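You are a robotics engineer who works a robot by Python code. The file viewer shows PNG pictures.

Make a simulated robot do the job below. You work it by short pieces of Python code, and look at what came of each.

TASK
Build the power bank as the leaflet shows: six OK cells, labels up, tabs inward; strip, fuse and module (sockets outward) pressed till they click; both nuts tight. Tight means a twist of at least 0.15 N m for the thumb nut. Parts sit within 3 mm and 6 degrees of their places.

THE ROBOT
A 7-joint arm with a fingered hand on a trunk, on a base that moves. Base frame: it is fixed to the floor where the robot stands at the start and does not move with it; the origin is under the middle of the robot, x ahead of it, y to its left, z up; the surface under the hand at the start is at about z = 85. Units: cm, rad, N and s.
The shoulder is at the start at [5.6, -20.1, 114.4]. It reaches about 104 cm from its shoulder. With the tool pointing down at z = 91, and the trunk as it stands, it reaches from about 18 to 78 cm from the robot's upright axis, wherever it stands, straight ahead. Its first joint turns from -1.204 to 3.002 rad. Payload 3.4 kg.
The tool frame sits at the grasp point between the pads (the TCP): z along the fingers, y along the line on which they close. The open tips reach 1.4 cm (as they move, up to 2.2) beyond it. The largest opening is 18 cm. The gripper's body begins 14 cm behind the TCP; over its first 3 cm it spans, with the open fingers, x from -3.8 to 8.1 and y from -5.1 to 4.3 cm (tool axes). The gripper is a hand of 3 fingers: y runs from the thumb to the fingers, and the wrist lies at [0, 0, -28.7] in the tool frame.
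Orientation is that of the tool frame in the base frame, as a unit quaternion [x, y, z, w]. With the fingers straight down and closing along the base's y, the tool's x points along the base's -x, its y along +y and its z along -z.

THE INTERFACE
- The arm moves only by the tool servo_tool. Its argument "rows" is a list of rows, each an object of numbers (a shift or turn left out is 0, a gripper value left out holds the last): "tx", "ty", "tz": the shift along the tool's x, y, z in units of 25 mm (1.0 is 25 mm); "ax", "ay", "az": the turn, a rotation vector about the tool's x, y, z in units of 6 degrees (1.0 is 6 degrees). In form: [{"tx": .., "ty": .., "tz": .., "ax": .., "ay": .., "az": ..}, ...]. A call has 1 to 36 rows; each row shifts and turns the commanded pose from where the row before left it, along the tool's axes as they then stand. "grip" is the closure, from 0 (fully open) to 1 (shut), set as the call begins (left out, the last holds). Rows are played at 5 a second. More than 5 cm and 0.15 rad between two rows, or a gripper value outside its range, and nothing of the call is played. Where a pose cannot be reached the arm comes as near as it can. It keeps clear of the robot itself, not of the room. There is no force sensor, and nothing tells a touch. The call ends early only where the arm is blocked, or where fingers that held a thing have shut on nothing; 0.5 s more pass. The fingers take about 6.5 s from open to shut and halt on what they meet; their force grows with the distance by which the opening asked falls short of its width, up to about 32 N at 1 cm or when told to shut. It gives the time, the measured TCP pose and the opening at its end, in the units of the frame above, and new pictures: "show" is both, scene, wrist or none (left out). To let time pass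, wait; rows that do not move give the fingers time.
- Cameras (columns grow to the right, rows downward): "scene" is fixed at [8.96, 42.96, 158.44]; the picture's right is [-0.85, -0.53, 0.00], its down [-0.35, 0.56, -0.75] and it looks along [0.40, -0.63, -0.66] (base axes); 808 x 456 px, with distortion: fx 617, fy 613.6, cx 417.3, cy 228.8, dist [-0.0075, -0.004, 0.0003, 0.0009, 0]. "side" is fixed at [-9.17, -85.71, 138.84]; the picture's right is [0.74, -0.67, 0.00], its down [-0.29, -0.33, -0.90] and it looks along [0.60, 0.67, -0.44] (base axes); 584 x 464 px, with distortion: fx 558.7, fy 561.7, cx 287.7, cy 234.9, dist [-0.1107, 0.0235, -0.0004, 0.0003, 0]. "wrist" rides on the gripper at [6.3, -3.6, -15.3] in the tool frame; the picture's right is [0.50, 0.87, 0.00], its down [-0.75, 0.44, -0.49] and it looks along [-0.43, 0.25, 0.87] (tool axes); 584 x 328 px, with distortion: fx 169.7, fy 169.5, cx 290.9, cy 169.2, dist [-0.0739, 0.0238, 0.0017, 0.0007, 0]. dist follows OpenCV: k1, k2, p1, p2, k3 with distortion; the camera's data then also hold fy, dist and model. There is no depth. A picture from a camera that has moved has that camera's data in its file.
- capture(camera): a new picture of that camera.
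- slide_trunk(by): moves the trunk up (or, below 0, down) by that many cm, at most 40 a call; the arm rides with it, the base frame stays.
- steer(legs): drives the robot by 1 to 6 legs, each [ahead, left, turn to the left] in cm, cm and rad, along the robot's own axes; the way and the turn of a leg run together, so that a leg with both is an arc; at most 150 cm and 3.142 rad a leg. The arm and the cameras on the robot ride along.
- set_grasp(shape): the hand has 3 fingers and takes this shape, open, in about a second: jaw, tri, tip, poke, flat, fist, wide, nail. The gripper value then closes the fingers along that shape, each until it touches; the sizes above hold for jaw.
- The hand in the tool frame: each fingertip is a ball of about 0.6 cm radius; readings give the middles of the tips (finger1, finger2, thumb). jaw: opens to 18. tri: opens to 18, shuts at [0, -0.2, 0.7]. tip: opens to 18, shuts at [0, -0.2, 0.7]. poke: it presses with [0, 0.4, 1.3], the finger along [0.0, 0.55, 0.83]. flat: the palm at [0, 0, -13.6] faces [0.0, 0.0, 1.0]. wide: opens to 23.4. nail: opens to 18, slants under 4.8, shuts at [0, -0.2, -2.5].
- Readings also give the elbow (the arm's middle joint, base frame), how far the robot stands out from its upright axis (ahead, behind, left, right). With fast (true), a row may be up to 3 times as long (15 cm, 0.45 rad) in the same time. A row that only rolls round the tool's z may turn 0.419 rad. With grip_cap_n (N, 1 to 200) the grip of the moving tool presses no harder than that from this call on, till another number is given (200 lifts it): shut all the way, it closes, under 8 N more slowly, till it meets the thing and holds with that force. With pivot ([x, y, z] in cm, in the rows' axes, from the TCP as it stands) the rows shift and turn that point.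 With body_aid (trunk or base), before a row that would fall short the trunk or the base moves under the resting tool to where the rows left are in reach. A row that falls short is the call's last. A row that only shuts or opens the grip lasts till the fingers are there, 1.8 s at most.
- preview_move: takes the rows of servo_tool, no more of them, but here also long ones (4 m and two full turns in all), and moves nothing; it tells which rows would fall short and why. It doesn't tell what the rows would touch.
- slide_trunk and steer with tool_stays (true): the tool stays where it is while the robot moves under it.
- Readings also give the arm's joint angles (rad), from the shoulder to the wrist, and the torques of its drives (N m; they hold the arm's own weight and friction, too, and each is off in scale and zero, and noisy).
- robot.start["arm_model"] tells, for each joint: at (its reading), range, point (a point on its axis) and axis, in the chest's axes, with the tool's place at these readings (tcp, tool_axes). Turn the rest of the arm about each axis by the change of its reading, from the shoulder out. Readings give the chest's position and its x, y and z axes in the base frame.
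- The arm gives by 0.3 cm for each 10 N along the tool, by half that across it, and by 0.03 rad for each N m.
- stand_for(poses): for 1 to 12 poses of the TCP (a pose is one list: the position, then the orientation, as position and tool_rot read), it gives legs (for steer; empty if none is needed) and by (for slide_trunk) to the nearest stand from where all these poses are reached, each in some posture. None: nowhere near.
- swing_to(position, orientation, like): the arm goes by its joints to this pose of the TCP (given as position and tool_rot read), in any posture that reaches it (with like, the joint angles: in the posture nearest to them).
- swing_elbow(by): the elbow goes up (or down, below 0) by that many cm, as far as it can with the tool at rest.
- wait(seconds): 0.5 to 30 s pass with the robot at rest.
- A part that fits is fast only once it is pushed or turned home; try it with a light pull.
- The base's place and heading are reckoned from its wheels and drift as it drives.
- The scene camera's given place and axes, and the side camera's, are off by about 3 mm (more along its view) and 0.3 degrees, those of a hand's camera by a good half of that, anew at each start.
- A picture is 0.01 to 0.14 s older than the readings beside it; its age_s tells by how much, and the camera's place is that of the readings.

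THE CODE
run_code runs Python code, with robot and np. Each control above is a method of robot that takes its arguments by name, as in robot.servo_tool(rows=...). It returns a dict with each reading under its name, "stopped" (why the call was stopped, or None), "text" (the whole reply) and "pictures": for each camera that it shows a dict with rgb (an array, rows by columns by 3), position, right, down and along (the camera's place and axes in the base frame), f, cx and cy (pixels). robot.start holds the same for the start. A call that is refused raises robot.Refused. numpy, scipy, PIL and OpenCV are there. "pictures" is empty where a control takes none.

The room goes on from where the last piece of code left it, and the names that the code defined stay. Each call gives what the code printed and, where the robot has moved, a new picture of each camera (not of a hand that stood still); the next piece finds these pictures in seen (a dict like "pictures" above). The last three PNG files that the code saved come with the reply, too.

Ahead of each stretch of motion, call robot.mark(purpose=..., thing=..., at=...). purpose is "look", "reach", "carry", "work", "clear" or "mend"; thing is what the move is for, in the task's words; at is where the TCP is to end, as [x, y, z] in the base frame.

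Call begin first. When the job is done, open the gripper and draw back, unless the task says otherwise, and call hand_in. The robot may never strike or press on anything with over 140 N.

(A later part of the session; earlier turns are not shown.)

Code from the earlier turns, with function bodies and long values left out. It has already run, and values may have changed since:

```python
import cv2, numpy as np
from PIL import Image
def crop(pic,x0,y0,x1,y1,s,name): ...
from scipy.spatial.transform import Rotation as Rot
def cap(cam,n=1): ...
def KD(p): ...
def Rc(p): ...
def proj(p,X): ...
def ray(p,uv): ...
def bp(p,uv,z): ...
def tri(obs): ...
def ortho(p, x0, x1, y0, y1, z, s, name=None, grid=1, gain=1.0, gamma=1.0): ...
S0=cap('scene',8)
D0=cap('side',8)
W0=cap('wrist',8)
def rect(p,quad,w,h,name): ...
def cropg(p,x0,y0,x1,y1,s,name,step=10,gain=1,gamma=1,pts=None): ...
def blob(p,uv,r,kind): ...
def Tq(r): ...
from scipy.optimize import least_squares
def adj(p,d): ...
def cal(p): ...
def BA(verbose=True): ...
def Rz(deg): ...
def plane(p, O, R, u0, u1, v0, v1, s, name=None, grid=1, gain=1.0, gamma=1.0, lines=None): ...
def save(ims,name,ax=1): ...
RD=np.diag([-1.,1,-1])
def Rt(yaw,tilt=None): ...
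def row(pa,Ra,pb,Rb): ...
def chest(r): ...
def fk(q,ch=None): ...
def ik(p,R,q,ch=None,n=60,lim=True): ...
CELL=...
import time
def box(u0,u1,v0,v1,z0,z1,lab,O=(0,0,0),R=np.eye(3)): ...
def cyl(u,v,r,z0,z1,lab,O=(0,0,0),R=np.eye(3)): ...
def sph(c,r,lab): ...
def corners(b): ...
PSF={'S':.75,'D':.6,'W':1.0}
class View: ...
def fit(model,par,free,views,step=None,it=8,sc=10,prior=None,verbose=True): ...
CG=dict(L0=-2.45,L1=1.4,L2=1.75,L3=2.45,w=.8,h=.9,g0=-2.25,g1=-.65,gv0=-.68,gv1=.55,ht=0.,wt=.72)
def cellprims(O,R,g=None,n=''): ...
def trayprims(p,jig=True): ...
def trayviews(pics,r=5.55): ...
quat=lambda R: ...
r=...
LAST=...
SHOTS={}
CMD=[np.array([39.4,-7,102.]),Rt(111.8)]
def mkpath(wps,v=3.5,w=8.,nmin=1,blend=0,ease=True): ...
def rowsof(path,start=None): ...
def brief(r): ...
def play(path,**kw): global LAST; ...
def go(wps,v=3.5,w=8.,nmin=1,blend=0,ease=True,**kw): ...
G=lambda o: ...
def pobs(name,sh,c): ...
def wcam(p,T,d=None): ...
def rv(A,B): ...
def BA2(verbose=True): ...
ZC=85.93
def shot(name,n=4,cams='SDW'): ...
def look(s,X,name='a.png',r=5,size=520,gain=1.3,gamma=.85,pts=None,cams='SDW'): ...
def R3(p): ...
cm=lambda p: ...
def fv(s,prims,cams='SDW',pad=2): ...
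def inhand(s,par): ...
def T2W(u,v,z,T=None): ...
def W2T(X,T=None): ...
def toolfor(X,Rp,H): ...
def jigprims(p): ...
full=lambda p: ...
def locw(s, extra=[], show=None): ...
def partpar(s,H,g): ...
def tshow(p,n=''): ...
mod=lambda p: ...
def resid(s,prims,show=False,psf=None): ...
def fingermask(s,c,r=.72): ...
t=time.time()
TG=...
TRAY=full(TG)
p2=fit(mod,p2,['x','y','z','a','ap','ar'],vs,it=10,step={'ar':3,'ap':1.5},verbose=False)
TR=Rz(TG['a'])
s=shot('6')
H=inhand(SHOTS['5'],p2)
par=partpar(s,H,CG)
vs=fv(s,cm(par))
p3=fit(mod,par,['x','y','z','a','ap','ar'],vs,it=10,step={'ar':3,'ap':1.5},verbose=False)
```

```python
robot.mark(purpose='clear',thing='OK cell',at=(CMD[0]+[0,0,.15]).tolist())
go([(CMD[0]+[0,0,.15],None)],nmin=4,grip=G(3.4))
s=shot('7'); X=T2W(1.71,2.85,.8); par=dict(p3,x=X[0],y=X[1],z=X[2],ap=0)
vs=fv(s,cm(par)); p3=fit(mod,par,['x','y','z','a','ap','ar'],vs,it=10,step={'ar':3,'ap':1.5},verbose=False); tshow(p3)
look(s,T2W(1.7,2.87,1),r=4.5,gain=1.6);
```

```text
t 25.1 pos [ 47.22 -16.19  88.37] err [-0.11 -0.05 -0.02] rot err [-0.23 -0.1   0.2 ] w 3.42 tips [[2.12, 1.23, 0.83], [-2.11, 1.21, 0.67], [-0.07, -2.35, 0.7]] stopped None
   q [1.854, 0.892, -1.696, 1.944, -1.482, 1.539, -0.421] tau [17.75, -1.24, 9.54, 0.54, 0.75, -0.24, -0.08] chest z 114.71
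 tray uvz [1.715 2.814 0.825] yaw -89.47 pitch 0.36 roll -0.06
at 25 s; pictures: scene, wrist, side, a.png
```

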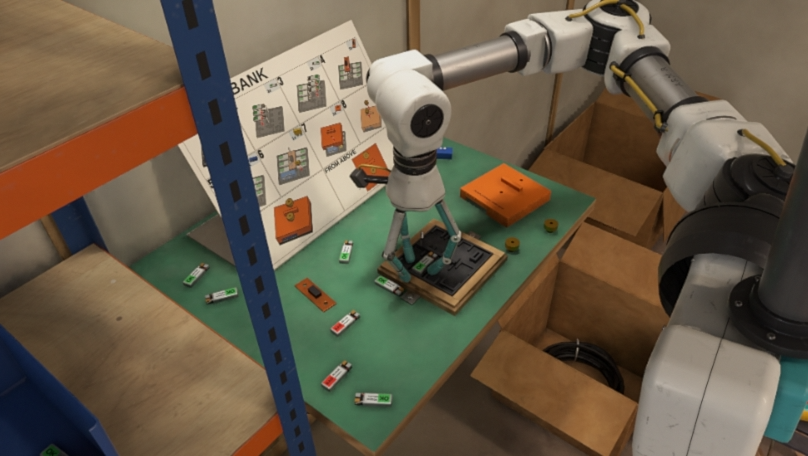

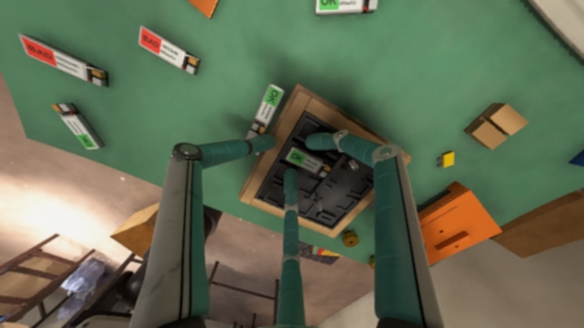

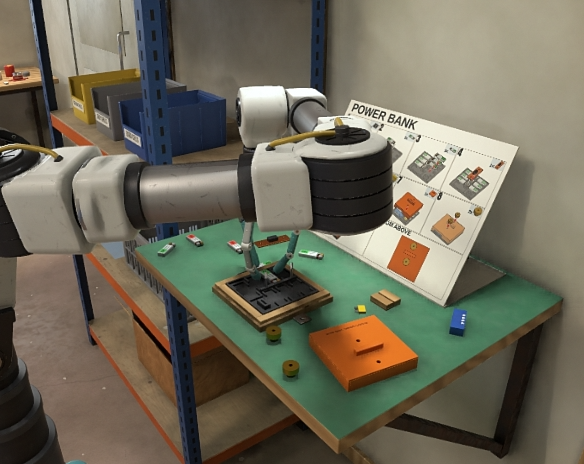

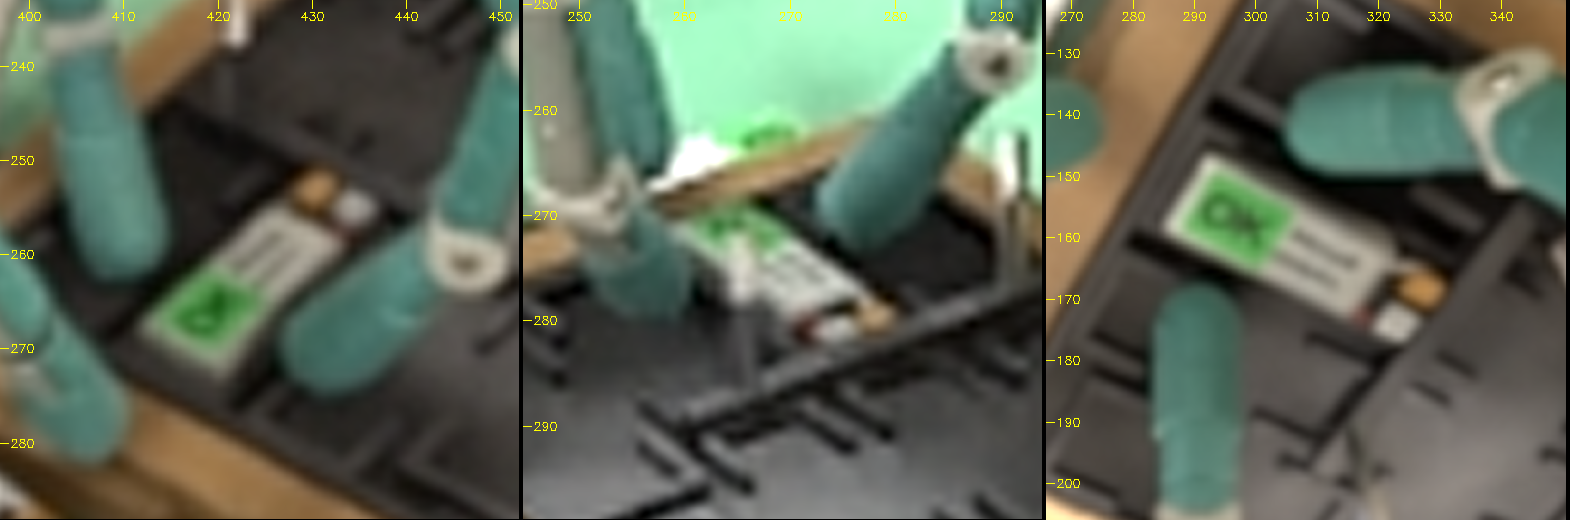

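```python
PLACED=[p3]
def scene_prims(): return TRAY+sum([cellprims([p['x'],p['y'],p['z']],R3(p),p,'c%d'%i) for i,p in enumerate(PLACED)],[])
c=CELL['A']; R=Rt(c[2]+180); g=np.array([c[0],c[1],ZC+.5])+R@[0,.5,0]
robot.mark(purpose='reach',thing='OK cell',at=g.tolist())
go([(CMD[0]+[0,0,4.3],None,1.5),(g+[0,0,5],R),(g+[0,0,1.3],R,1.5)],v=2.5,blend=1.3,grip=G(4.4))
s=shot('8'); par=dict(CG,x=c[0],y=c[1],z=ZC,a=c[2]); print(c)
for k in 'SDW': p2=fit(cm,par,['x','y','a'],fv(s,cm(par),k))
look(s,g,r=5);
```

```text
t 28.6 pos [ 60.29 -15.26  87.82] err [0.02 0.08 0.09] rot err [0.16 0.04 0.15] w 4.34 tips [[2.51, 1.41, 0.76], [-2.5, 1.33, 0.66], [0.02, -2.9, 0.7]] stopped None
   q [1.848, 0.695, -1.744, 1.487, -1.449, 1.504, 0.314] tau [21.29, -1.05, 9.59, 0.11, 0.68, -0.29, -0.09] chest z 114.64
[np.float64(60.7213160308867), np.float64(-15.113607604540023), np.float64(-63.3345634074488)]
{'x': 60.707, 'y': -15.109, 'a': -63.059} rms 7.2
{'x': 60.612, 'y': -15.115, 'a': -67.394} rms 10.6
{'x': 60.736, 'y': -15.157, 'a': -62.326} rms 10.9
at 29 s; pictures: scene, wrist, side, a.png
```

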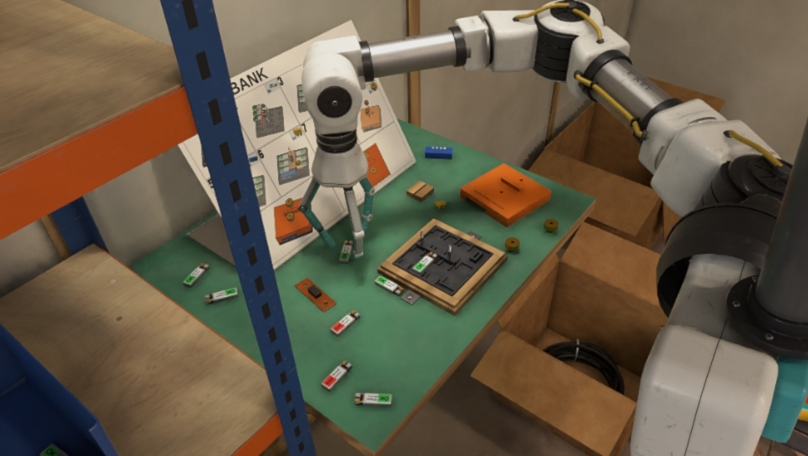

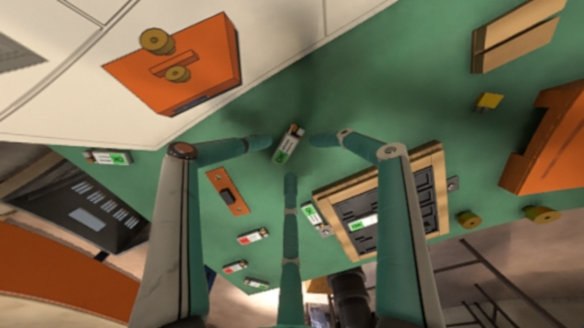

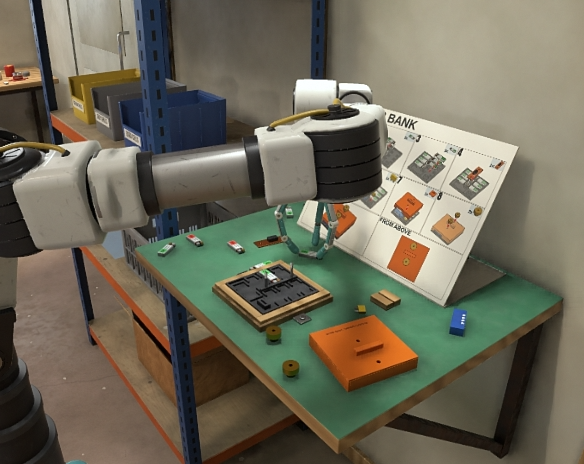

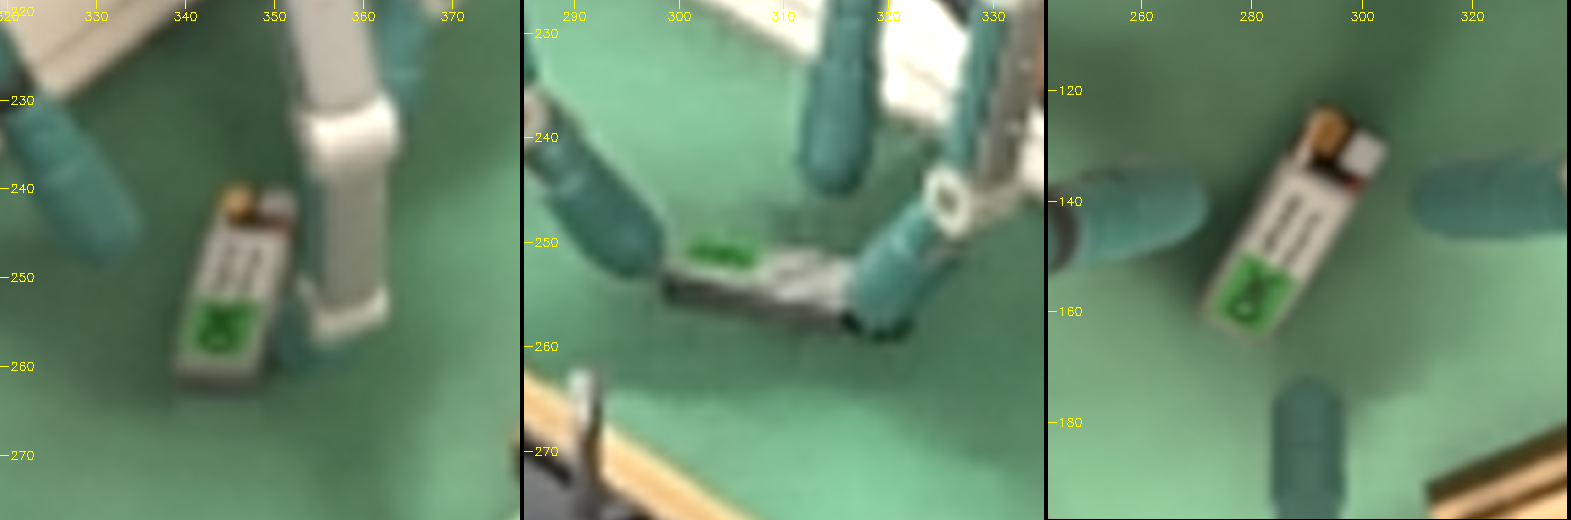

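```python
def fit6(s,par,model,cams='SDW',bgp=None,free=('x','y','z','a','ap','ar'),pad=2,pic=None):
    bgp=bgp or []; vs=fv(s,model(par),cams,pad); vs=[v for v in vs if v.m.sum()>30]
    p=fit(lambda p: bgp+model(p),par,list(free),vs,it=12,step={'ar':3,'ap':1.5},verbose=False)
    if pic: save([v.resid(bgp+model(p),max(2,min(7,500//v.im.shape[1]))) for v in vs],pic,0)
    return p
def hshow(H): print('in hand',H[0].round(3),Rot.from_matrix(RD@H[1]).as_euler('ZYX',degrees=True).round(2))
g=np.array([c[0],c[1],ZC+.55])+R@[-.15,.5,0]
go([(g,R)],v=.6)
go([(g,R)],nmin=1,grip=1.0,grip_cap_n=8)
s=shot('9'); p2=fit6(s,dict(par,ap=0,ar=0),cm); H=inhand(s,p2); hshow(H); print(p2['z'])
look(s,g-[0,0,.6],r=4.5);
```

```text
t 29.8 pos [ 60.19 -15.12  86.46] err [-0.02  0.08 -0.02] rot err [0.16 0.04 0.15] w 4.36 tips [[2.51, 1.41, 0.76], [-2.5, 1.33, 0.66], [0.02, -2.9, 0.7]] stopped None
   q [1.831, 0.693, -1.749, 1.491, -1.461, 1.487, 0.319] tau [20.52, -1.23, 9.47, 0.74, 0.63, -0.32, -0.05] chest z 114.64
t 31.6 pos [ 60.21 -15.21  86.41] err [ 0.   -0.01 -0.07] rot err [ 0.1  -0.06  0.15] w 1.9 tips [[0.77, 0.86, 0.47], [-0.68, 0.85, 0.52], [-0.01, -1.73, 0.72]] stopped None
   q [1.829, 0.695, -1.749, 1.492, -1.463, 1.485, 0.318] tau [21.64, -0.22, 9.68, 0.83, 0.78, -0.21, -0.11] chest z 114.64
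in hand [ 0.196 -0.505  0.49 ] [-178.59    1.56   -0.32]
85.98706055795539
at 32 s; pictures: scene, wrist, side, a.png
```

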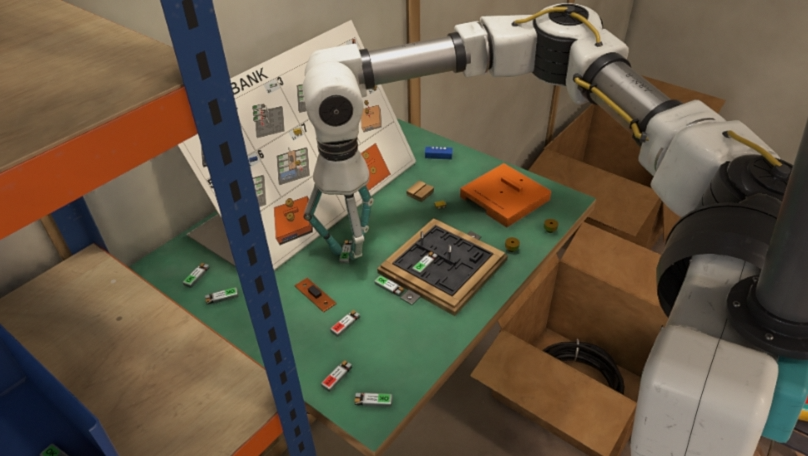

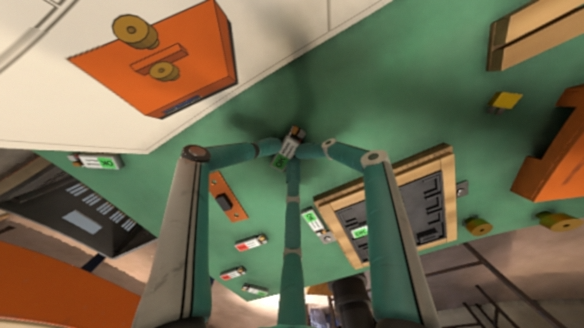

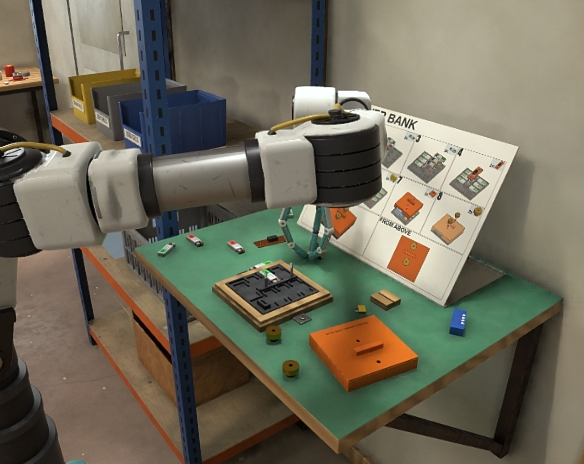

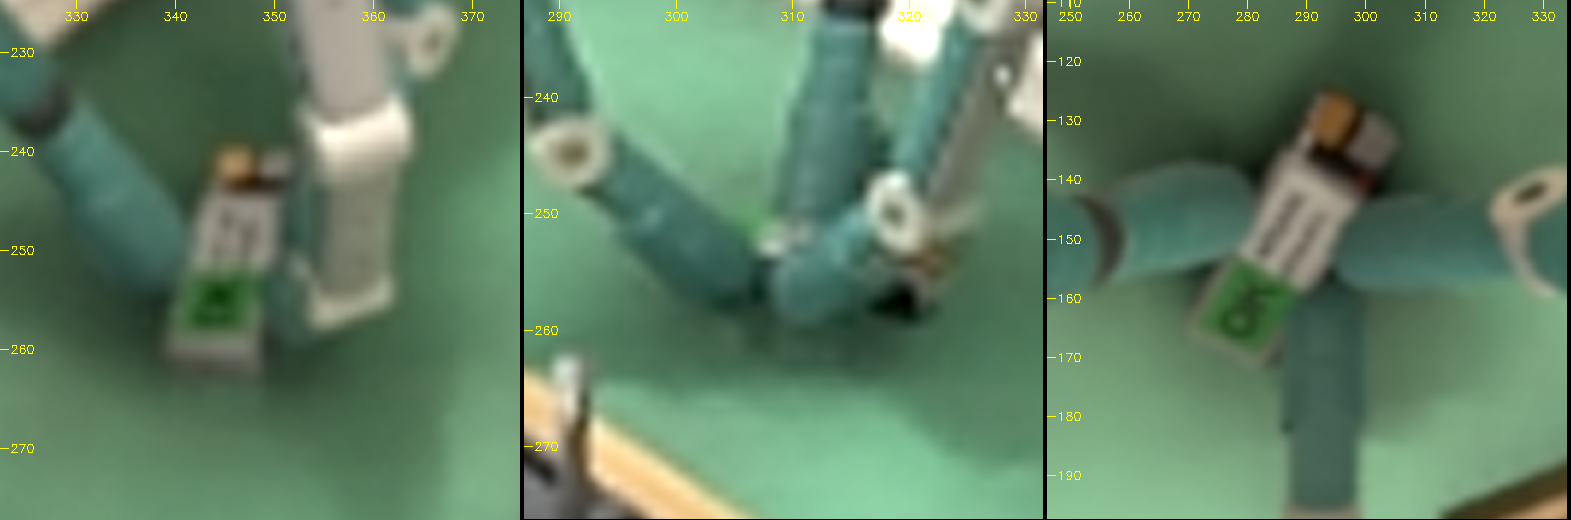

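```python
VC=2.84; UP=[TG['u1']-TG['pit'],TG['u1'],TG['u1']+TG['pit']]
def level_tool(X,yaw,H):
    a=Rot.from_matrix(RD@H[1]).as_euler('ZYX',degrees=True)[0]; R=Rt(yaw-a); return np.array(X)-R@H[0],R
X=T2W(UP[2],VC,1.75); tgt,R=level_tool(X,TG['a']-90,H)
robot.mark(purpose='carry',thing='OK cell',at=(tgt-[0,0,.6]).tolist())
go([(CMD[0]+[0,0,5.3],None,1.2),(tgt+[0,0,3],R),(tgt,R,1)],v=2.5,blend=1.2)
s=shot('10'); par=partpar(s,H,CG); tshow(par,'pred')
p2=fit6(s,par,cm,bgp=scene_prims()); tshow(p2); H=inhand(s,p2); hshow(H)
d=locw(s,cm(p2)+scene_prims()[len(TRAY):])
look(s,X,r=4.5,gain=1.6);
```

```text
t 34.9 pos [ 49.25 -18.48  89.12] err [-0.06 -0.05  0.15] rot err [-0.08  0.09  0.02] w 1.84 tips [[0.67, 0.82, 0.51], [-0.66, 0.76, 0.48], [-0.01, -1.73, 0.72]] stopped None
   q [1.911, 0.918, -1.754, 1.881, -1.452, 1.525, 1.065] tau [16.98, -0.88, 9.09, 0.69, 0.61, -0.25, -0.1] chest z 114.59
pred tray uvz [4.51  2.839 1.787] yaw -89.98 pitch 1.47 roll -0.43
 tray uvz [4.475 2.878 1.796] yaw -91.97 pitch 0.71 roll 0.20
in hand [ 0.157 -0.469  0.481] [179.42   0.81   0.31]
tray seen from wrist is off by [-0.008  0.008 -0.15  -0.151]
at 35 s; pictures: scene, wrist, side, a.png
```

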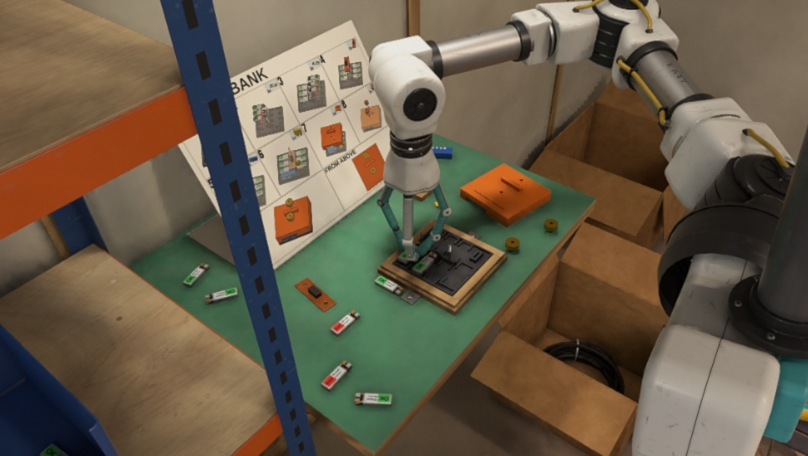

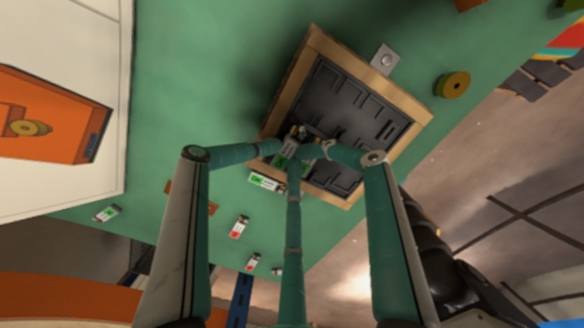

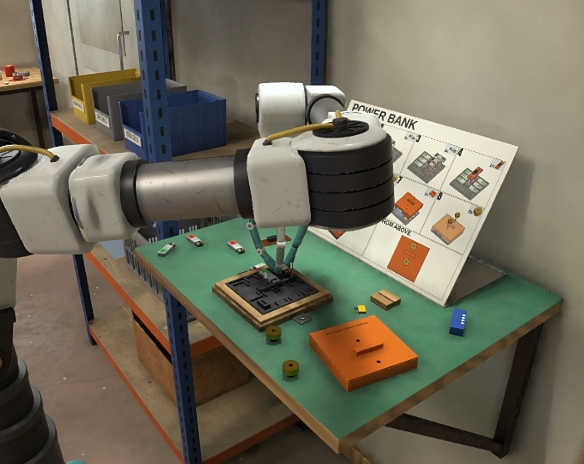

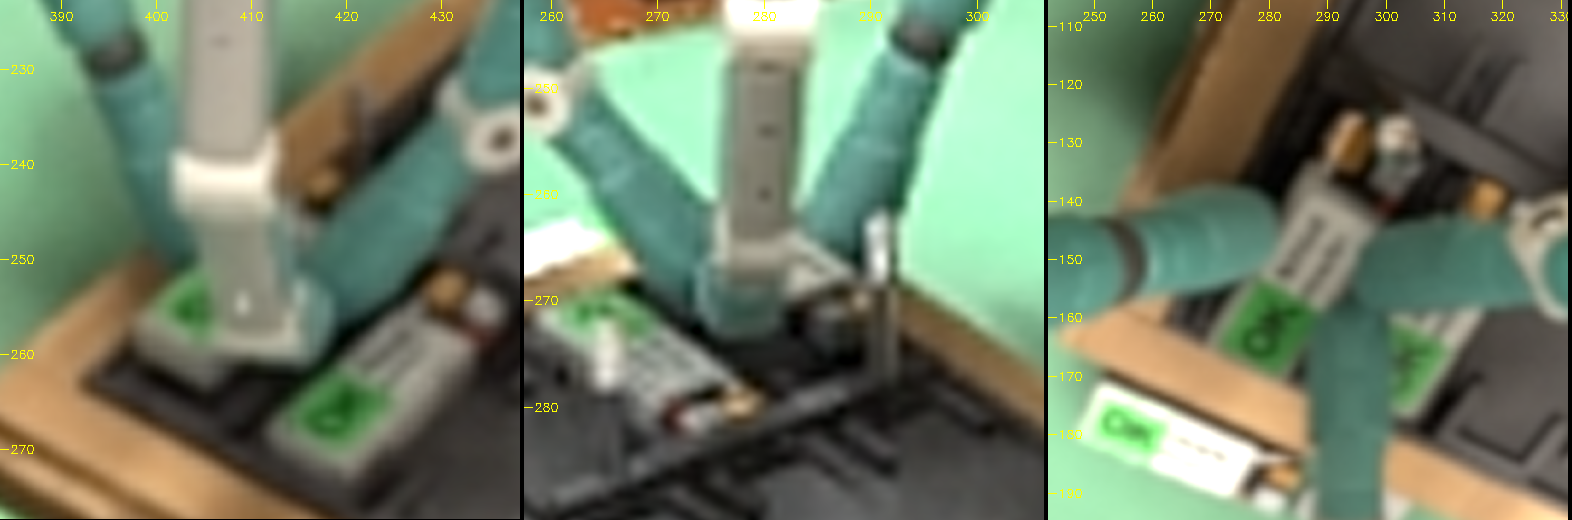

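```python
def tview(s,z,u0,u1,v0,v1,sc,name,cams='SW',gain=1.7,lines=None,ax=1):
    return save([plane(cal(s[c]),T2W(0,0,z),TR,u0,u1,v0,v1,sc,None,1,gain,.85,lines) for c in cams],name,ax)
def rectl(u0,u1,v0,v1,z=0): return [[u0,v0,z],[u1,v0,z],[u1,v1,z],[u0,v1,z],[u0,v0,z]]
tview(s,1.8,2,7,-1,7,100,'a.png',lines=[rectl(UP[2]-.77,UP[2]+.77,VC-2.45,VC+2.45)])
for k in 'SW': tshow(fit6(s,p2,cm,k,scene_prims(),'xya'),k)
```

```text
S tray uvz [4.497 2.88  1.796] yaw -91.52 pitch 0.71 roll 0.20
W tray uvz [4.467 2.877 1.796] yaw -92.00 pitch 0.71 roll 0.20
at 35 s; pictures: a.png
```

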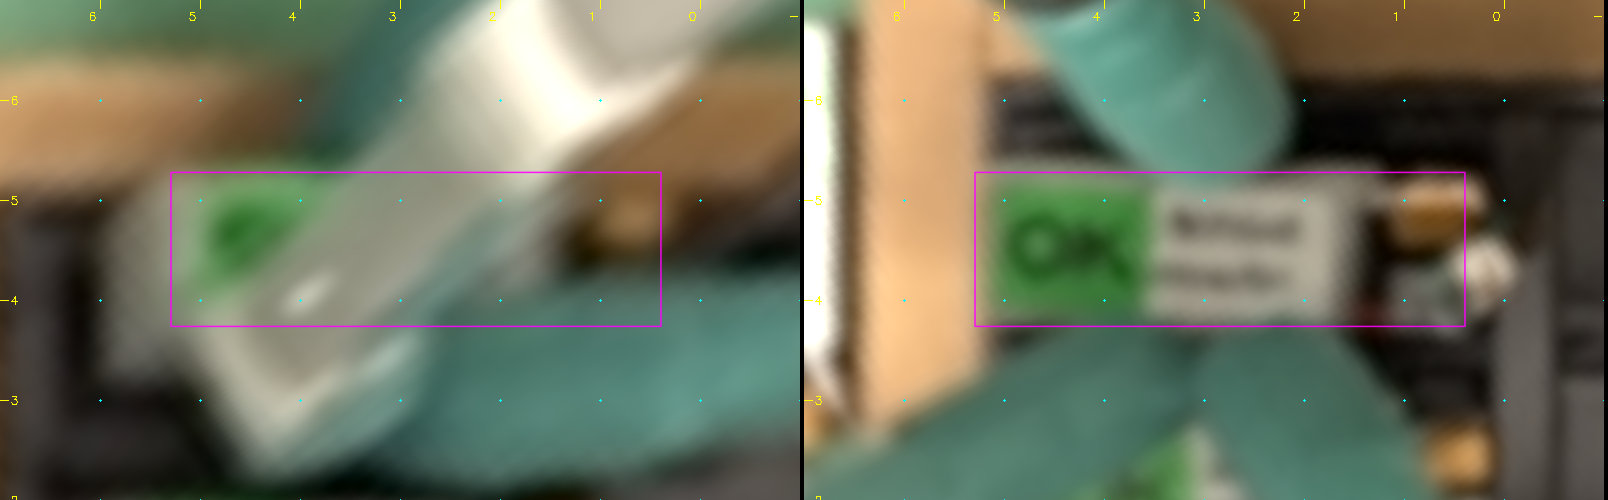

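```python
def shifted(duvz,dyaw=0,about=None):
    X=CMD[0] if about is None else CMD[0]+CMD[1]@about
    return (X+Rz(dyaw)@(CMD[0]-X)+TR@np.array(duvz,float),Rz(dyaw)@CMD[1])
def release_cell(name,u,sg,op=3.0):
    robot.mark(purpose='clear',thing='OK cell',at=(CMD[0]+[0,0,.2]).tolist())
    play([(CMD[0].copy(),CMD[1].copy())]*2+mkpath([(CMD[0]+[0,0,.2],None)],nmin=3),grip=G(op))
    s=shot(name); X=T2W(u,sg*2.84,.82); par=dict(CG,x=X[0],y=X[1],z=X[2],a=TG['a']-90*sg,ap=0,ar=0)
    p=fit6(s,par,cm,bgp=scene_prims()); tshow(p); look(s,X,r=4.5,gain=1.6); return s,p
a=shifted([.02,-.02,-.2],1.5,H[0]); b=(np.r_[a[0][:2],88.36],a[1])
go([a,b],v=.25)
s=shot('11'); par=partpar(s,H,CG); tshow(par,'pred'); p2=fit6(s,par,cm,bgp=scene_prims()); tshow(p2)
e=W2T([p2['x'],p2['y'],p2['z']])
if abs(e[0]-UP[2])<.08 and abs(e[1]-VC)<.08: s,p3=release_cell('12',UP[2],1)
```

```text
t 35.9 pos [ 49.35 -18.4   88.49] err [0.03 0.07 0.13] rot err [ 0.09  0.24 -0.18] w 1.87 tips [[0.67, 0.82, 0.51], [-0.66, 0.76, 0.48], [-0.01, -1.73, 0.72]] stopped None
   q [1.901, 0.918, -1.756, 1.878, -1.459, 1.518, 1.037] tau [16.13, -2.05, 8.54, 1.0, 0.72, -0.28, -0.06] chest z 114.6
pred tray uvz [4.506 2.863 1.191] yaw -90.44 pitch 0.86 roll 0.12
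 tray uvz [4.534 2.811 1.318] yaw -90.41 pitch 0.87 roll -5.17
t 38.0 pos [ 49.3  -18.34  88.58] err [-0.02  0.13  0.02] rot err [ 0.09  0.24 -0.18] w 3.03 tips [[1.99, 1.1, 0.77], [-2.01, 1.12, 0.7], [0.07, -2.04, 0.76]] stopped None
   q [1.901, 0.918, -1.754, 1.88, -1.457, 1.52, 1.037] tau [16.86, -2.17, 9.1, 0.75, 0.84, -0.13, -0.07] chest z 114.59
 tray uvz [4.436 2.851 0.864] yaw -89.76 pitch 1.74 roll -1.90
at 38 s; pictures: scene, wrist, side, a.png
```

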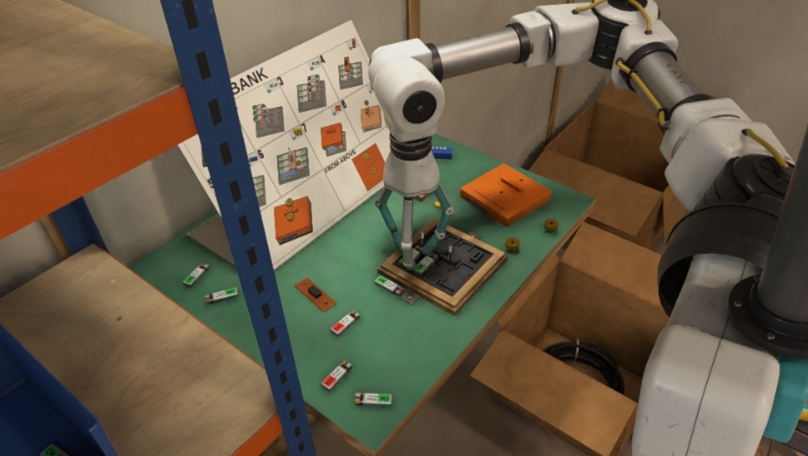

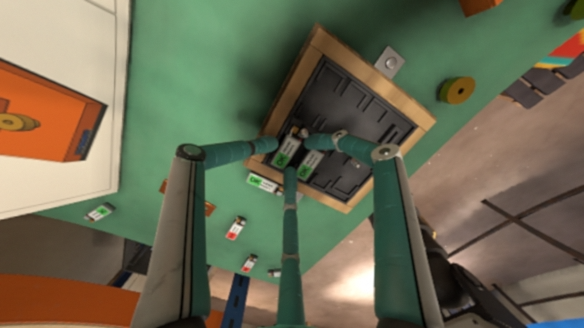

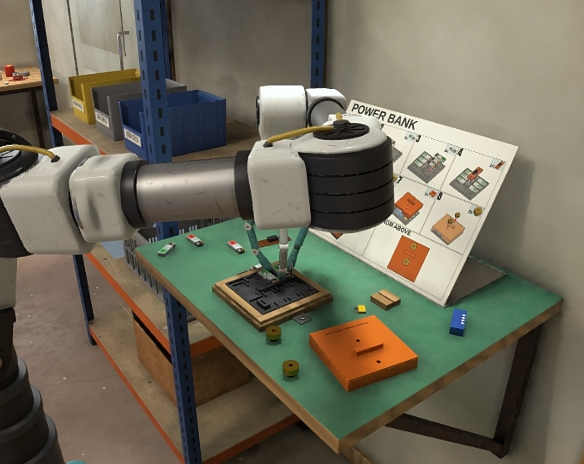

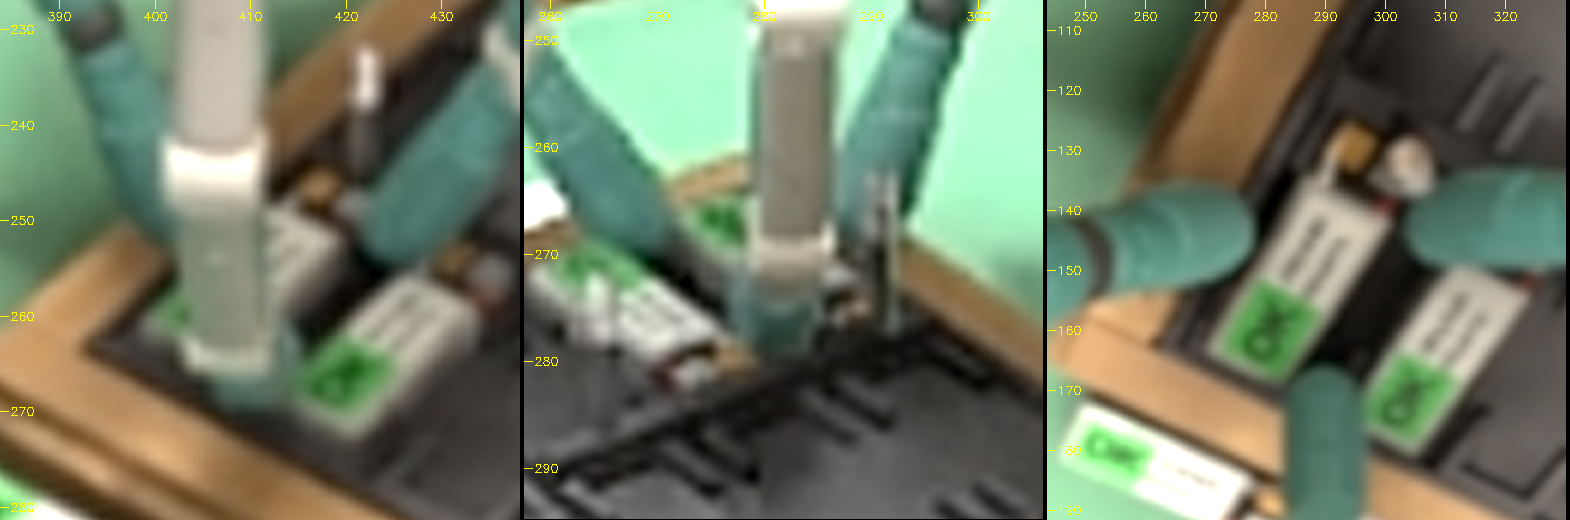

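```python
PLACED.append(p3)
c=CELL['E']; par=dict(CG,x=c[0]+.2,y=c[1]+.2,z=ZC,a=c[2]); par=fit(cm,par,'xya',[View(S0,cm(par),pad=2)]); CELL['E']=[par['x'],par['y'],par['a']]
def onx(p,uv,x):
    d=ray(p,np.array(uv,float)); return p['position']+d*((x-p['position'][0])/d[...,0])[...,None]
print(onx(cal(S0),[[195,133],[185,87],[277,411],[304,400],[212,0],[162,0]],43).round(1))
print(bp(cal(S0),[[103,249],[265,371]],95).round(1),bp(cal(D0),[[175,187],[308.5,155],[151,186]],95).round(1))
LF=np.array([[68.25,-2.75,85.95],[82.3,-4.65,111.95],[79.8,-45.4,111.5],[65.05,-44.1,85.6]])
def grid4(q,n=60):
    a,b=np.meshgrid(np.linspace(0,1,n),np.linspace(0,1,n)); a=a.reshape(-1,1); b=b.reshape(-1,1); q=np.array(q,float)
    return q[0]*(1-a)*(1-b)+q[1]*a*(1-b)+q[2]*a*b+q[3]*(1-a)*b
from scipy.spatial import cKDTree
OBST={'leaflet':cKDTree(grid4(LF,90)),'shelf':cKDTree(grid4([[43,14.3,85],[88,10.5,85],[88,10.5,140],[43,14.3,140]])),'wall':cKDTree(grid4([[90,12,85],[85,-55,85],[85,-55,150],[90,12,150]]))}
def handsph(p,R,rr=2.7):
    S=[]
    for a in (30,150,270):
        e=np.array([np.cos(np.radians(a)),np.sin(np.radians(a)),0]); t=e*rr+[0,0,.7]
        J=[t,t+e*2.0+[0,0,-2.3],e*(4.9+.45*rr)+[0,0,-6.2],e*3.2+[0,0,-13]]; rad=[.65,.75,.9,1]
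        for i in range(3):
            for x,q in zip(np.linspace(J[i],J[i+1],8),np.linspace(rad[i],rad[i+1],8)): S.append([*x,q])
    S+=[[0,0,-16,4.9],[0,0,-20,4],[0,0,-24,4],[6.6,-3.8,-16.3,2.3],[0,0,-29,6]]
    S=np.array(S); return np.c_[S[:,:3]@R.T+p,S[:,3]]
def clearance(path,rr=2.7,obst=None):
    out={}
    for k,t in (obst or OBST).items():
        d=[(t.query(h[:,:3])[0]-h[:,3]) for h in (handsph(p,R,rr) for p,R in path)]; d=np.array(d); i=np.unravel_index(d.argmin(),d.shape); out[k]=(round(float(d.min()),2),int(i[0]),int(i[1]))
    return out
h=handsph(*SHOTS['8']['TT'],2.8); look(SHOTS['8'],SHOTS['8']['TT'][0]+[0,0,10],r=14,pts=h[:,:3],cams='S',size=800)
c=CELL['E']; R=Rt(c[2]); g=np.array([c[0],c[1],ZC+.55])+R@[.1,.5,0]
wp=[(CMD[0]+[0,0,4.3],None,1.5),([60,-5,93],Rt(190)),([70,3.3,91],R),(g+[0,.5,3],R),(g+[0,0,1.3],R,1.5)]
path=mkpath(wp,v=2.5,w=20,blend=1.3); print(len(path),clearance(path+[(g,R)]))
print(robot.preview_move(rows=rowsof(path+[(g,R)]))['text'])
```

```text
{'x': 78.388, 'y': 2.346, 'a': -81.671} rms 7.1
[[ 43.   19.5 134.3]
 [ 43.   19.3 137.9]
 [ 43.   19.3  97.9]
 [ 43.   15.3  94.8]
 [ 43.   15.4 142.6]
 [ 43.   19.2 143.8]]
[[85.5 11.2 95. ]
 [49.6 14.8 95. ]] [[47.6 13.9 95. ]
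 [84.3 10.4 95. ]
 [44.  17.9 95. ]]
22 {'leaflet': (0.54, 15, 39), 'shelf': (0.54, 18, 75), 'wall': (4.4, 21, 76)}
would fall short: row 19, 20, 21, 22, 23 (row 19: joint 7 at its end (1 is at the shoulder); short by 0.6 cm and 0.0 rad; the last pose is in reach with the trunk moved by -5.0 cm; with body_aid the robot looks for a place from which the rows are in reach)
fingertips at the last pose, as now bent (base frame): [[79.6, 4.6, 85.8], [80.2, 0.7, 85.7], [76.7, 2.2, 85.8]]
at 38 s; pictures: scene, wrist, side, a.png
```

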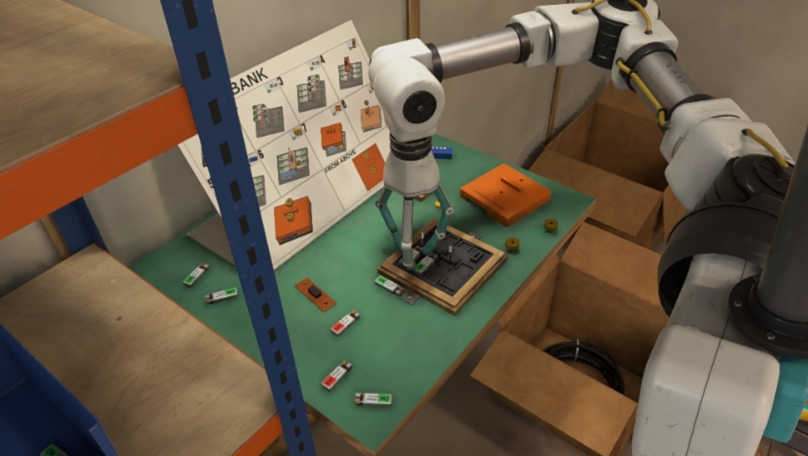

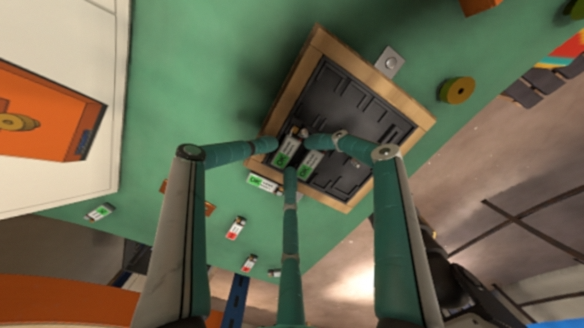

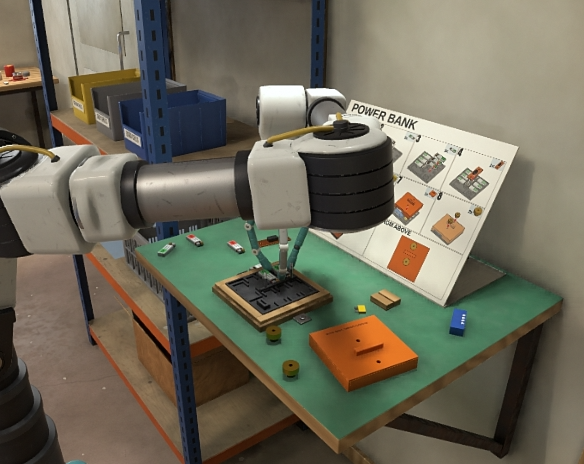

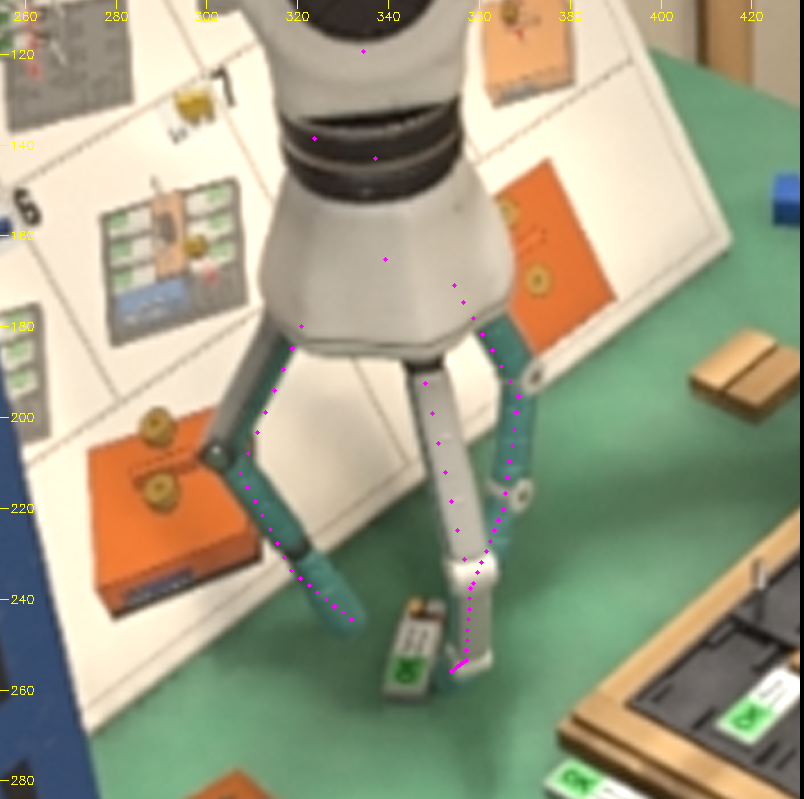

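```python
ye=lambda x: 11.15+(84.3-x)*.1
OBST['shelf']=cKDTree(np.concatenate([grid4([[43,ye(43),89.5],[89,ye(89),89.5],[89,ye(89),94.8],[43,ye(43),94.8]],100),grid4([[43,ye(43),94.8],[89,ye(89),94.8],[89,25,94.8],[43,25,94.8]]),
  grid4([[43,ye(43),133],[89,ye(89),133],[89,25,133],[43,25,133]]),
  grid4([[43,ye(43)-.3,85],[47.5,ye(47)-.3,85],[47.5,ye(47)-.3,140],[43,ye(43)-.3,140]],90),grid4([[43,15,85],[43,19.5,85],[43,19.5,140],[43,15,140]],90),
  grid4([[84,10.8,85],[84,15,85],[84,15,140],[84,10.8,140]],90)]))
def handsph(p,R,rr=2.7):
    S=[]
    for a in (30,150,270):
        e=np.array([np.cos(np.radians(a)),np.sin(np.radians(a)),0]); t=e*rr+[0,0,.7]
        J=[t,t+e*2.0+[0,0,-2.3],e*(5.3+.45*rr)+[0,0,-6.4],e*3.3+[0,0,-13]]; rad=[.65,.8,.9,1]
        for i in range(3):
            for x,q in zip(np.linspace(J[i],J[i+1],8),np.linspace(rad[i],rad[i+1],8)): S.append([*x,q])
    S+=[[0,0,-16,4.9],[0,0,-20,4],[0,0,-24,4],[6.6,-3.8,-16.3,2.3],[0,0,-29,6]]
    S=np.array(S); return np.c_[S[:,:3]@R.T+p,S[:,3]]
for yy in (3.5,4,4.5,5):
  for zz in (90,92):
    wp=[(CMD[0]+[0,0,4.3],None,1.5),([55,-6,93],Rt(190)),([63,yy,93],R),([70,yy,zz],R),([76,3.2,89.5],R),(g+[0,0,1.3],R,1.5)]
    path=mkpath(wp,v=1,w=10,blend=1.3); print(yy,zz,clearance(path+[(g,R)],2.6))
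print(clearance([(g,R)],2.6))
```

```text
3.5 90 {'leaflet': (1.06, 37, 39), 'shelf': (1.82, 43, 15), 'wall': (4.4, 46, 76)}
3.5 92 {'leaflet': (1.12, 37, 39), 'shelf': (1.84, 43, 15), 'wall': (4.4, 46, 76)}
4 90 {'leaflet': (1.53, 38, 39), 'shelf': (1.8, 44, 15), 'wall': (4.4, 47, 76)}
4 92 {'leaflet': (1.54, 38, 39), 'shelf': (1.82, 44, 15), 'wall': (4.4, 47, 76)}
4.5 90 {'leaflet': (1.74, 47, 72), 'shelf': (1.48, 38, 14), 'wall': (4.4, 47, 76)}
4.5 92 {'leaflet': (1.74, 47, 72), 'shelf': (1.81, 44, 15), 'wall': (4.4, 47, 76)}
5 90 {'leaflet': (1.74, 48, 72), 'shelf': (1.06, 39, 14), 'wall': (4.4, 48, 76)}
5 92 {'leaflet': (1.74, 48, 72), 'shelf': (1.7, 39, 12), 'wall': (4.4, 48, 76)}
{'leaflet': (1.78, 0, 72), 'shelf': (2.01, 0, 15), 'wall': (4.4, 0, 76)}
at 38 s; pictures: none, as the robot has not moved
```

```python
import re,ast
def sync(n=24,setit=True):
    rg=np.random.default_rng(1); D=[]
    for i in range(n):
        t=rg.uniform(-1,1,3)*(100 if i<6 else 1.); a=rg.uniform(-1,1,3)*(np.array([80,80,80]) if 6<=i<14 else np.array([3,3,40]) if i>=14 else 0)
        tx=robot.preview_move(rows=[dict(zip(['tx','ty','tz','ax','ay','az'],map(float,np.r_[t/2.5,a/6])))])['text']
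        D.append((t,Rot.from_rotvec(a,degrees=True).as_matrix(),np.array(ast.literal_eval(re.search(r'\(base frame\): (\[\[.*\]\])',tx).group(1)))))
    pp,RR=Tq(LAST); tp=np.array(LAST['fingertips'])
    def res(v):
        R=Rot.from_rotvec(v[3:6]).as_matrix()@RR; T=v[6:].reshape(3,3)
        return np.r_[np.concatenate([(v[:3]+(t+T@A.T)@R.T-F).ravel() for t,A,F in D]),.5*(T-tp).ravel()]
    o=least_squares(res,np.r_[pp,0,0,0,tp.ravel()]); R=Rot.from_rotvec(o.x[3:6]).as_matrix()@RR
    print('sync',o.x[:3].round(3),'vs CMD',(o.x[:3]-CMD[0]).round(3),np.degrees(rv(R,CMD[1])).round(3),'rms',o.fun.std().round(3),'tips',o.x[6:].round(2))
    if setit: CMD[:]=[o.x[:3],R]
t=time.time(); sync(setit=False); print(time.time()-t)
robot.mark(purpose='reach',thing='OK cell',at=g.tolist())
go([(CMD[0]+[0,0,4.5],None,1.5),([56,-7,96.5],Rt(185)),([63,4.3,99],R)],v=2.5,w=12,blend=1.3,grip=G(4.0))
r=robot.slide_trunk(by=-6); LAST=r; print(r['text'])
sync(setit=False)
```

```text
sync [ 49.276 -18.489  88.553] vs CMD [-0.043 -0.023 -0.007] [-0.    -0.01   0.011] rms 0.028 tips [ 2.01  1.09  0.7  -2.01  1.11  0.8   0.   -2.1   0.7 ]
10.849188566207886
Traceback (most recent call last):
  File "code34", line 18, in <module>
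    go([(CMD[0]+[0,0,4.5],None,1.5),([56,-7,96.5],Rt(185)),([63,4.3,99],R)],v=2.5,w=12,blend=1.3,grip=G(4.0))
    ~~^^^^^^^^^^^^^^^^^^^^^^^^^^^^^^^^^^^^^^^^^^^^^^^^^^^^^^^^^^^^^^^^^^^^^^^^^^^^^^^^^^^^^^^^^^^^^^^^^^^^^^^
  File "code16", line 43, in go
    return play(path,**kw)
  File "code16", line 34, in play
    r=robot.servo_tool(rows=rowsof(ch),**kw); CMD[:]=[ch[-1][0].copy(),ch[-1][1].copy()]; LAST=r
Refused: row 5 steps farther than a row can; nothing moved
at 38 s; pictures: scene, wrist, side
```

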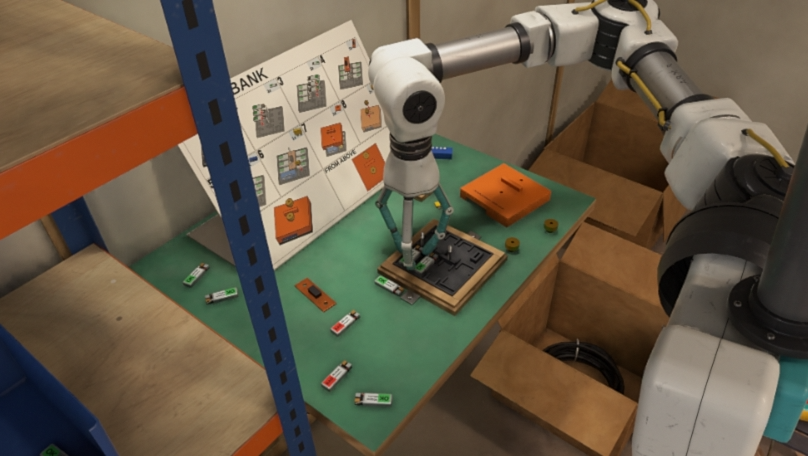

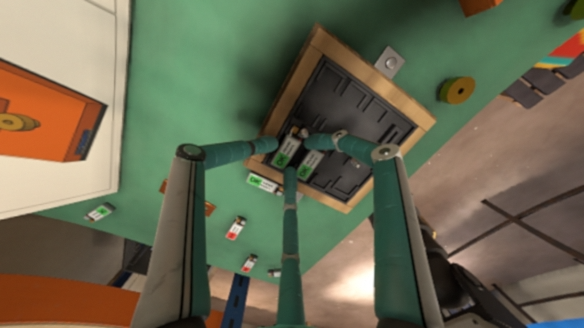

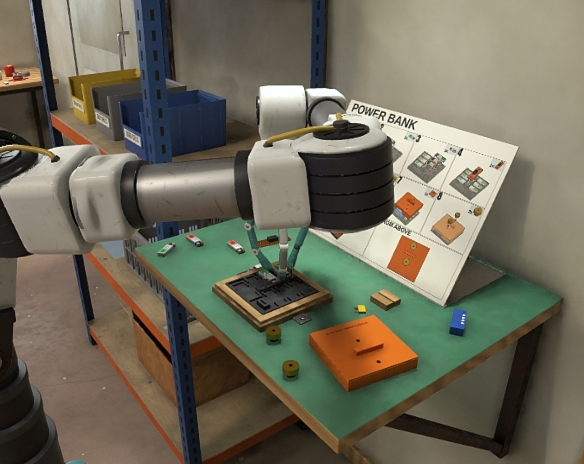

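```python
wp=[(CMD[0]+[0,0,4.5],None,1.5),([55,-8,96],Rt(185)),([62,2,99],R)]
print(clearance(mkpath(wp,v=2.5,w=8.3,blend=1.3)))
go(wp,v=2.5,w=8.3,blend=1.3,grip=G(4.0))
r=robot.slide_trunk(by=-6); LAST=r; print(r['text'])
sync()
s=shot('13')
for i in range(2):
    keep=PLACED; PLACED=[]; p=fit6(s,keep[i],cm,'SD',TRAY); PLACED=keep; tshow(p)
wp=[([67,4.5,92.5],R),([70,4.5,92],R),([76,3.2,89.5],R),(g+[0,0,1.3],R,1.5)]
path=mkpath(wp,v=2,blend=1); print(clearance(path+[(g,R)],2.6))
print(robot.preview_move(rows=rowsof(path+[(g,R)]))['text'])
```

```text
{'leaflet': (9.26, 28, 31), 'shelf': (6.38, 28, 76), 'wall': (21.18, 28, 76)}
t 44.3 pos [61.83  2.03 98.88] err [-0.17  0.03 -0.12] rot err [-0.17  0.15 -0.14] w 3.89 tips [[2.34, 1.31, 0.64], [-2.23, 1.27, 0.79], [0.02, -2.56, 0.74]] stopped None
   q [1.892, 0.272, -1.539, 1.168, -1.429, 1.728, -2.372] tau [24.54, 0.36, 8.46, 0.2, 0.71, -0.2, -0.15] chest z 114.62
time_s: 45.7
position: [61.89, 2.07, 93.25]
tool_rot: [0.655, 0.755, -0.001, -0.001]
grip_width: 3.89
shape: jaw
fingertips: [[2.34, 1.31, 0.64], [-2.23, 1.27, 0.79], [0.02, -2.56, 0.74]]
joint angles: [1.902, 0.298, -1.393, 1.272, -1.518, 1.813, -2.293]
joint torques: [22.32, 0.33, 8.38, 0.82, 0.71, -0.11, -0.17]
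elbow: [45.78, -28.47, 113.54]
trunk travel left (down, up): [-19.2, 35.0]
robot x, y, heading: [0.12, -0.09, -0.002]
stands out: [72.7, 25.6, 23.8, 36.6]
chest position: [6.58, -0.25, 108.62]
chest axes: [[0.9782, 0.0005, -0.2076], [0.0, 1.0, 0.0026], [0.2076, -0.0026, 0.9782]]
sync [61.967  1.985 93.017] vs CMD [-0.033 -0.015 -5.983] [ 0.015 -0.012 -0.054] rms 0.025 tips [ 2.29  1.29  0.71 -2.31  1.31  0.8   0.   -2.6   0.7 ]
 tray uvz [1.583 2.798 0.781] yaw -90.57 pitch -0.97 roll 2.17
 tray uvz [4.446 2.835 0.808] yaw -90.30 pitch -0.30 roll 4.71
{'leaflet': (1.74, 11, 72), 'shelf': (1.81, 8, 15), 'wall': (4.4, 11, 76)}
would fall short: row 11 (row 11: joint 7 at its end (1 is at the shoulder); short by 0.4 cm and 0.0 rad; another posture of the arm reaches the last pose; with body_aid the robot looks for a place from which the rows are in reach)
fingertips at the last pose, as now bent (base frame): [[79.8, 5.0, 85.8], [80.5, 0.4, 85.7], [76.3, 2.1, 85.8]]
at 46 s; pictures: scene, wrist, side
```

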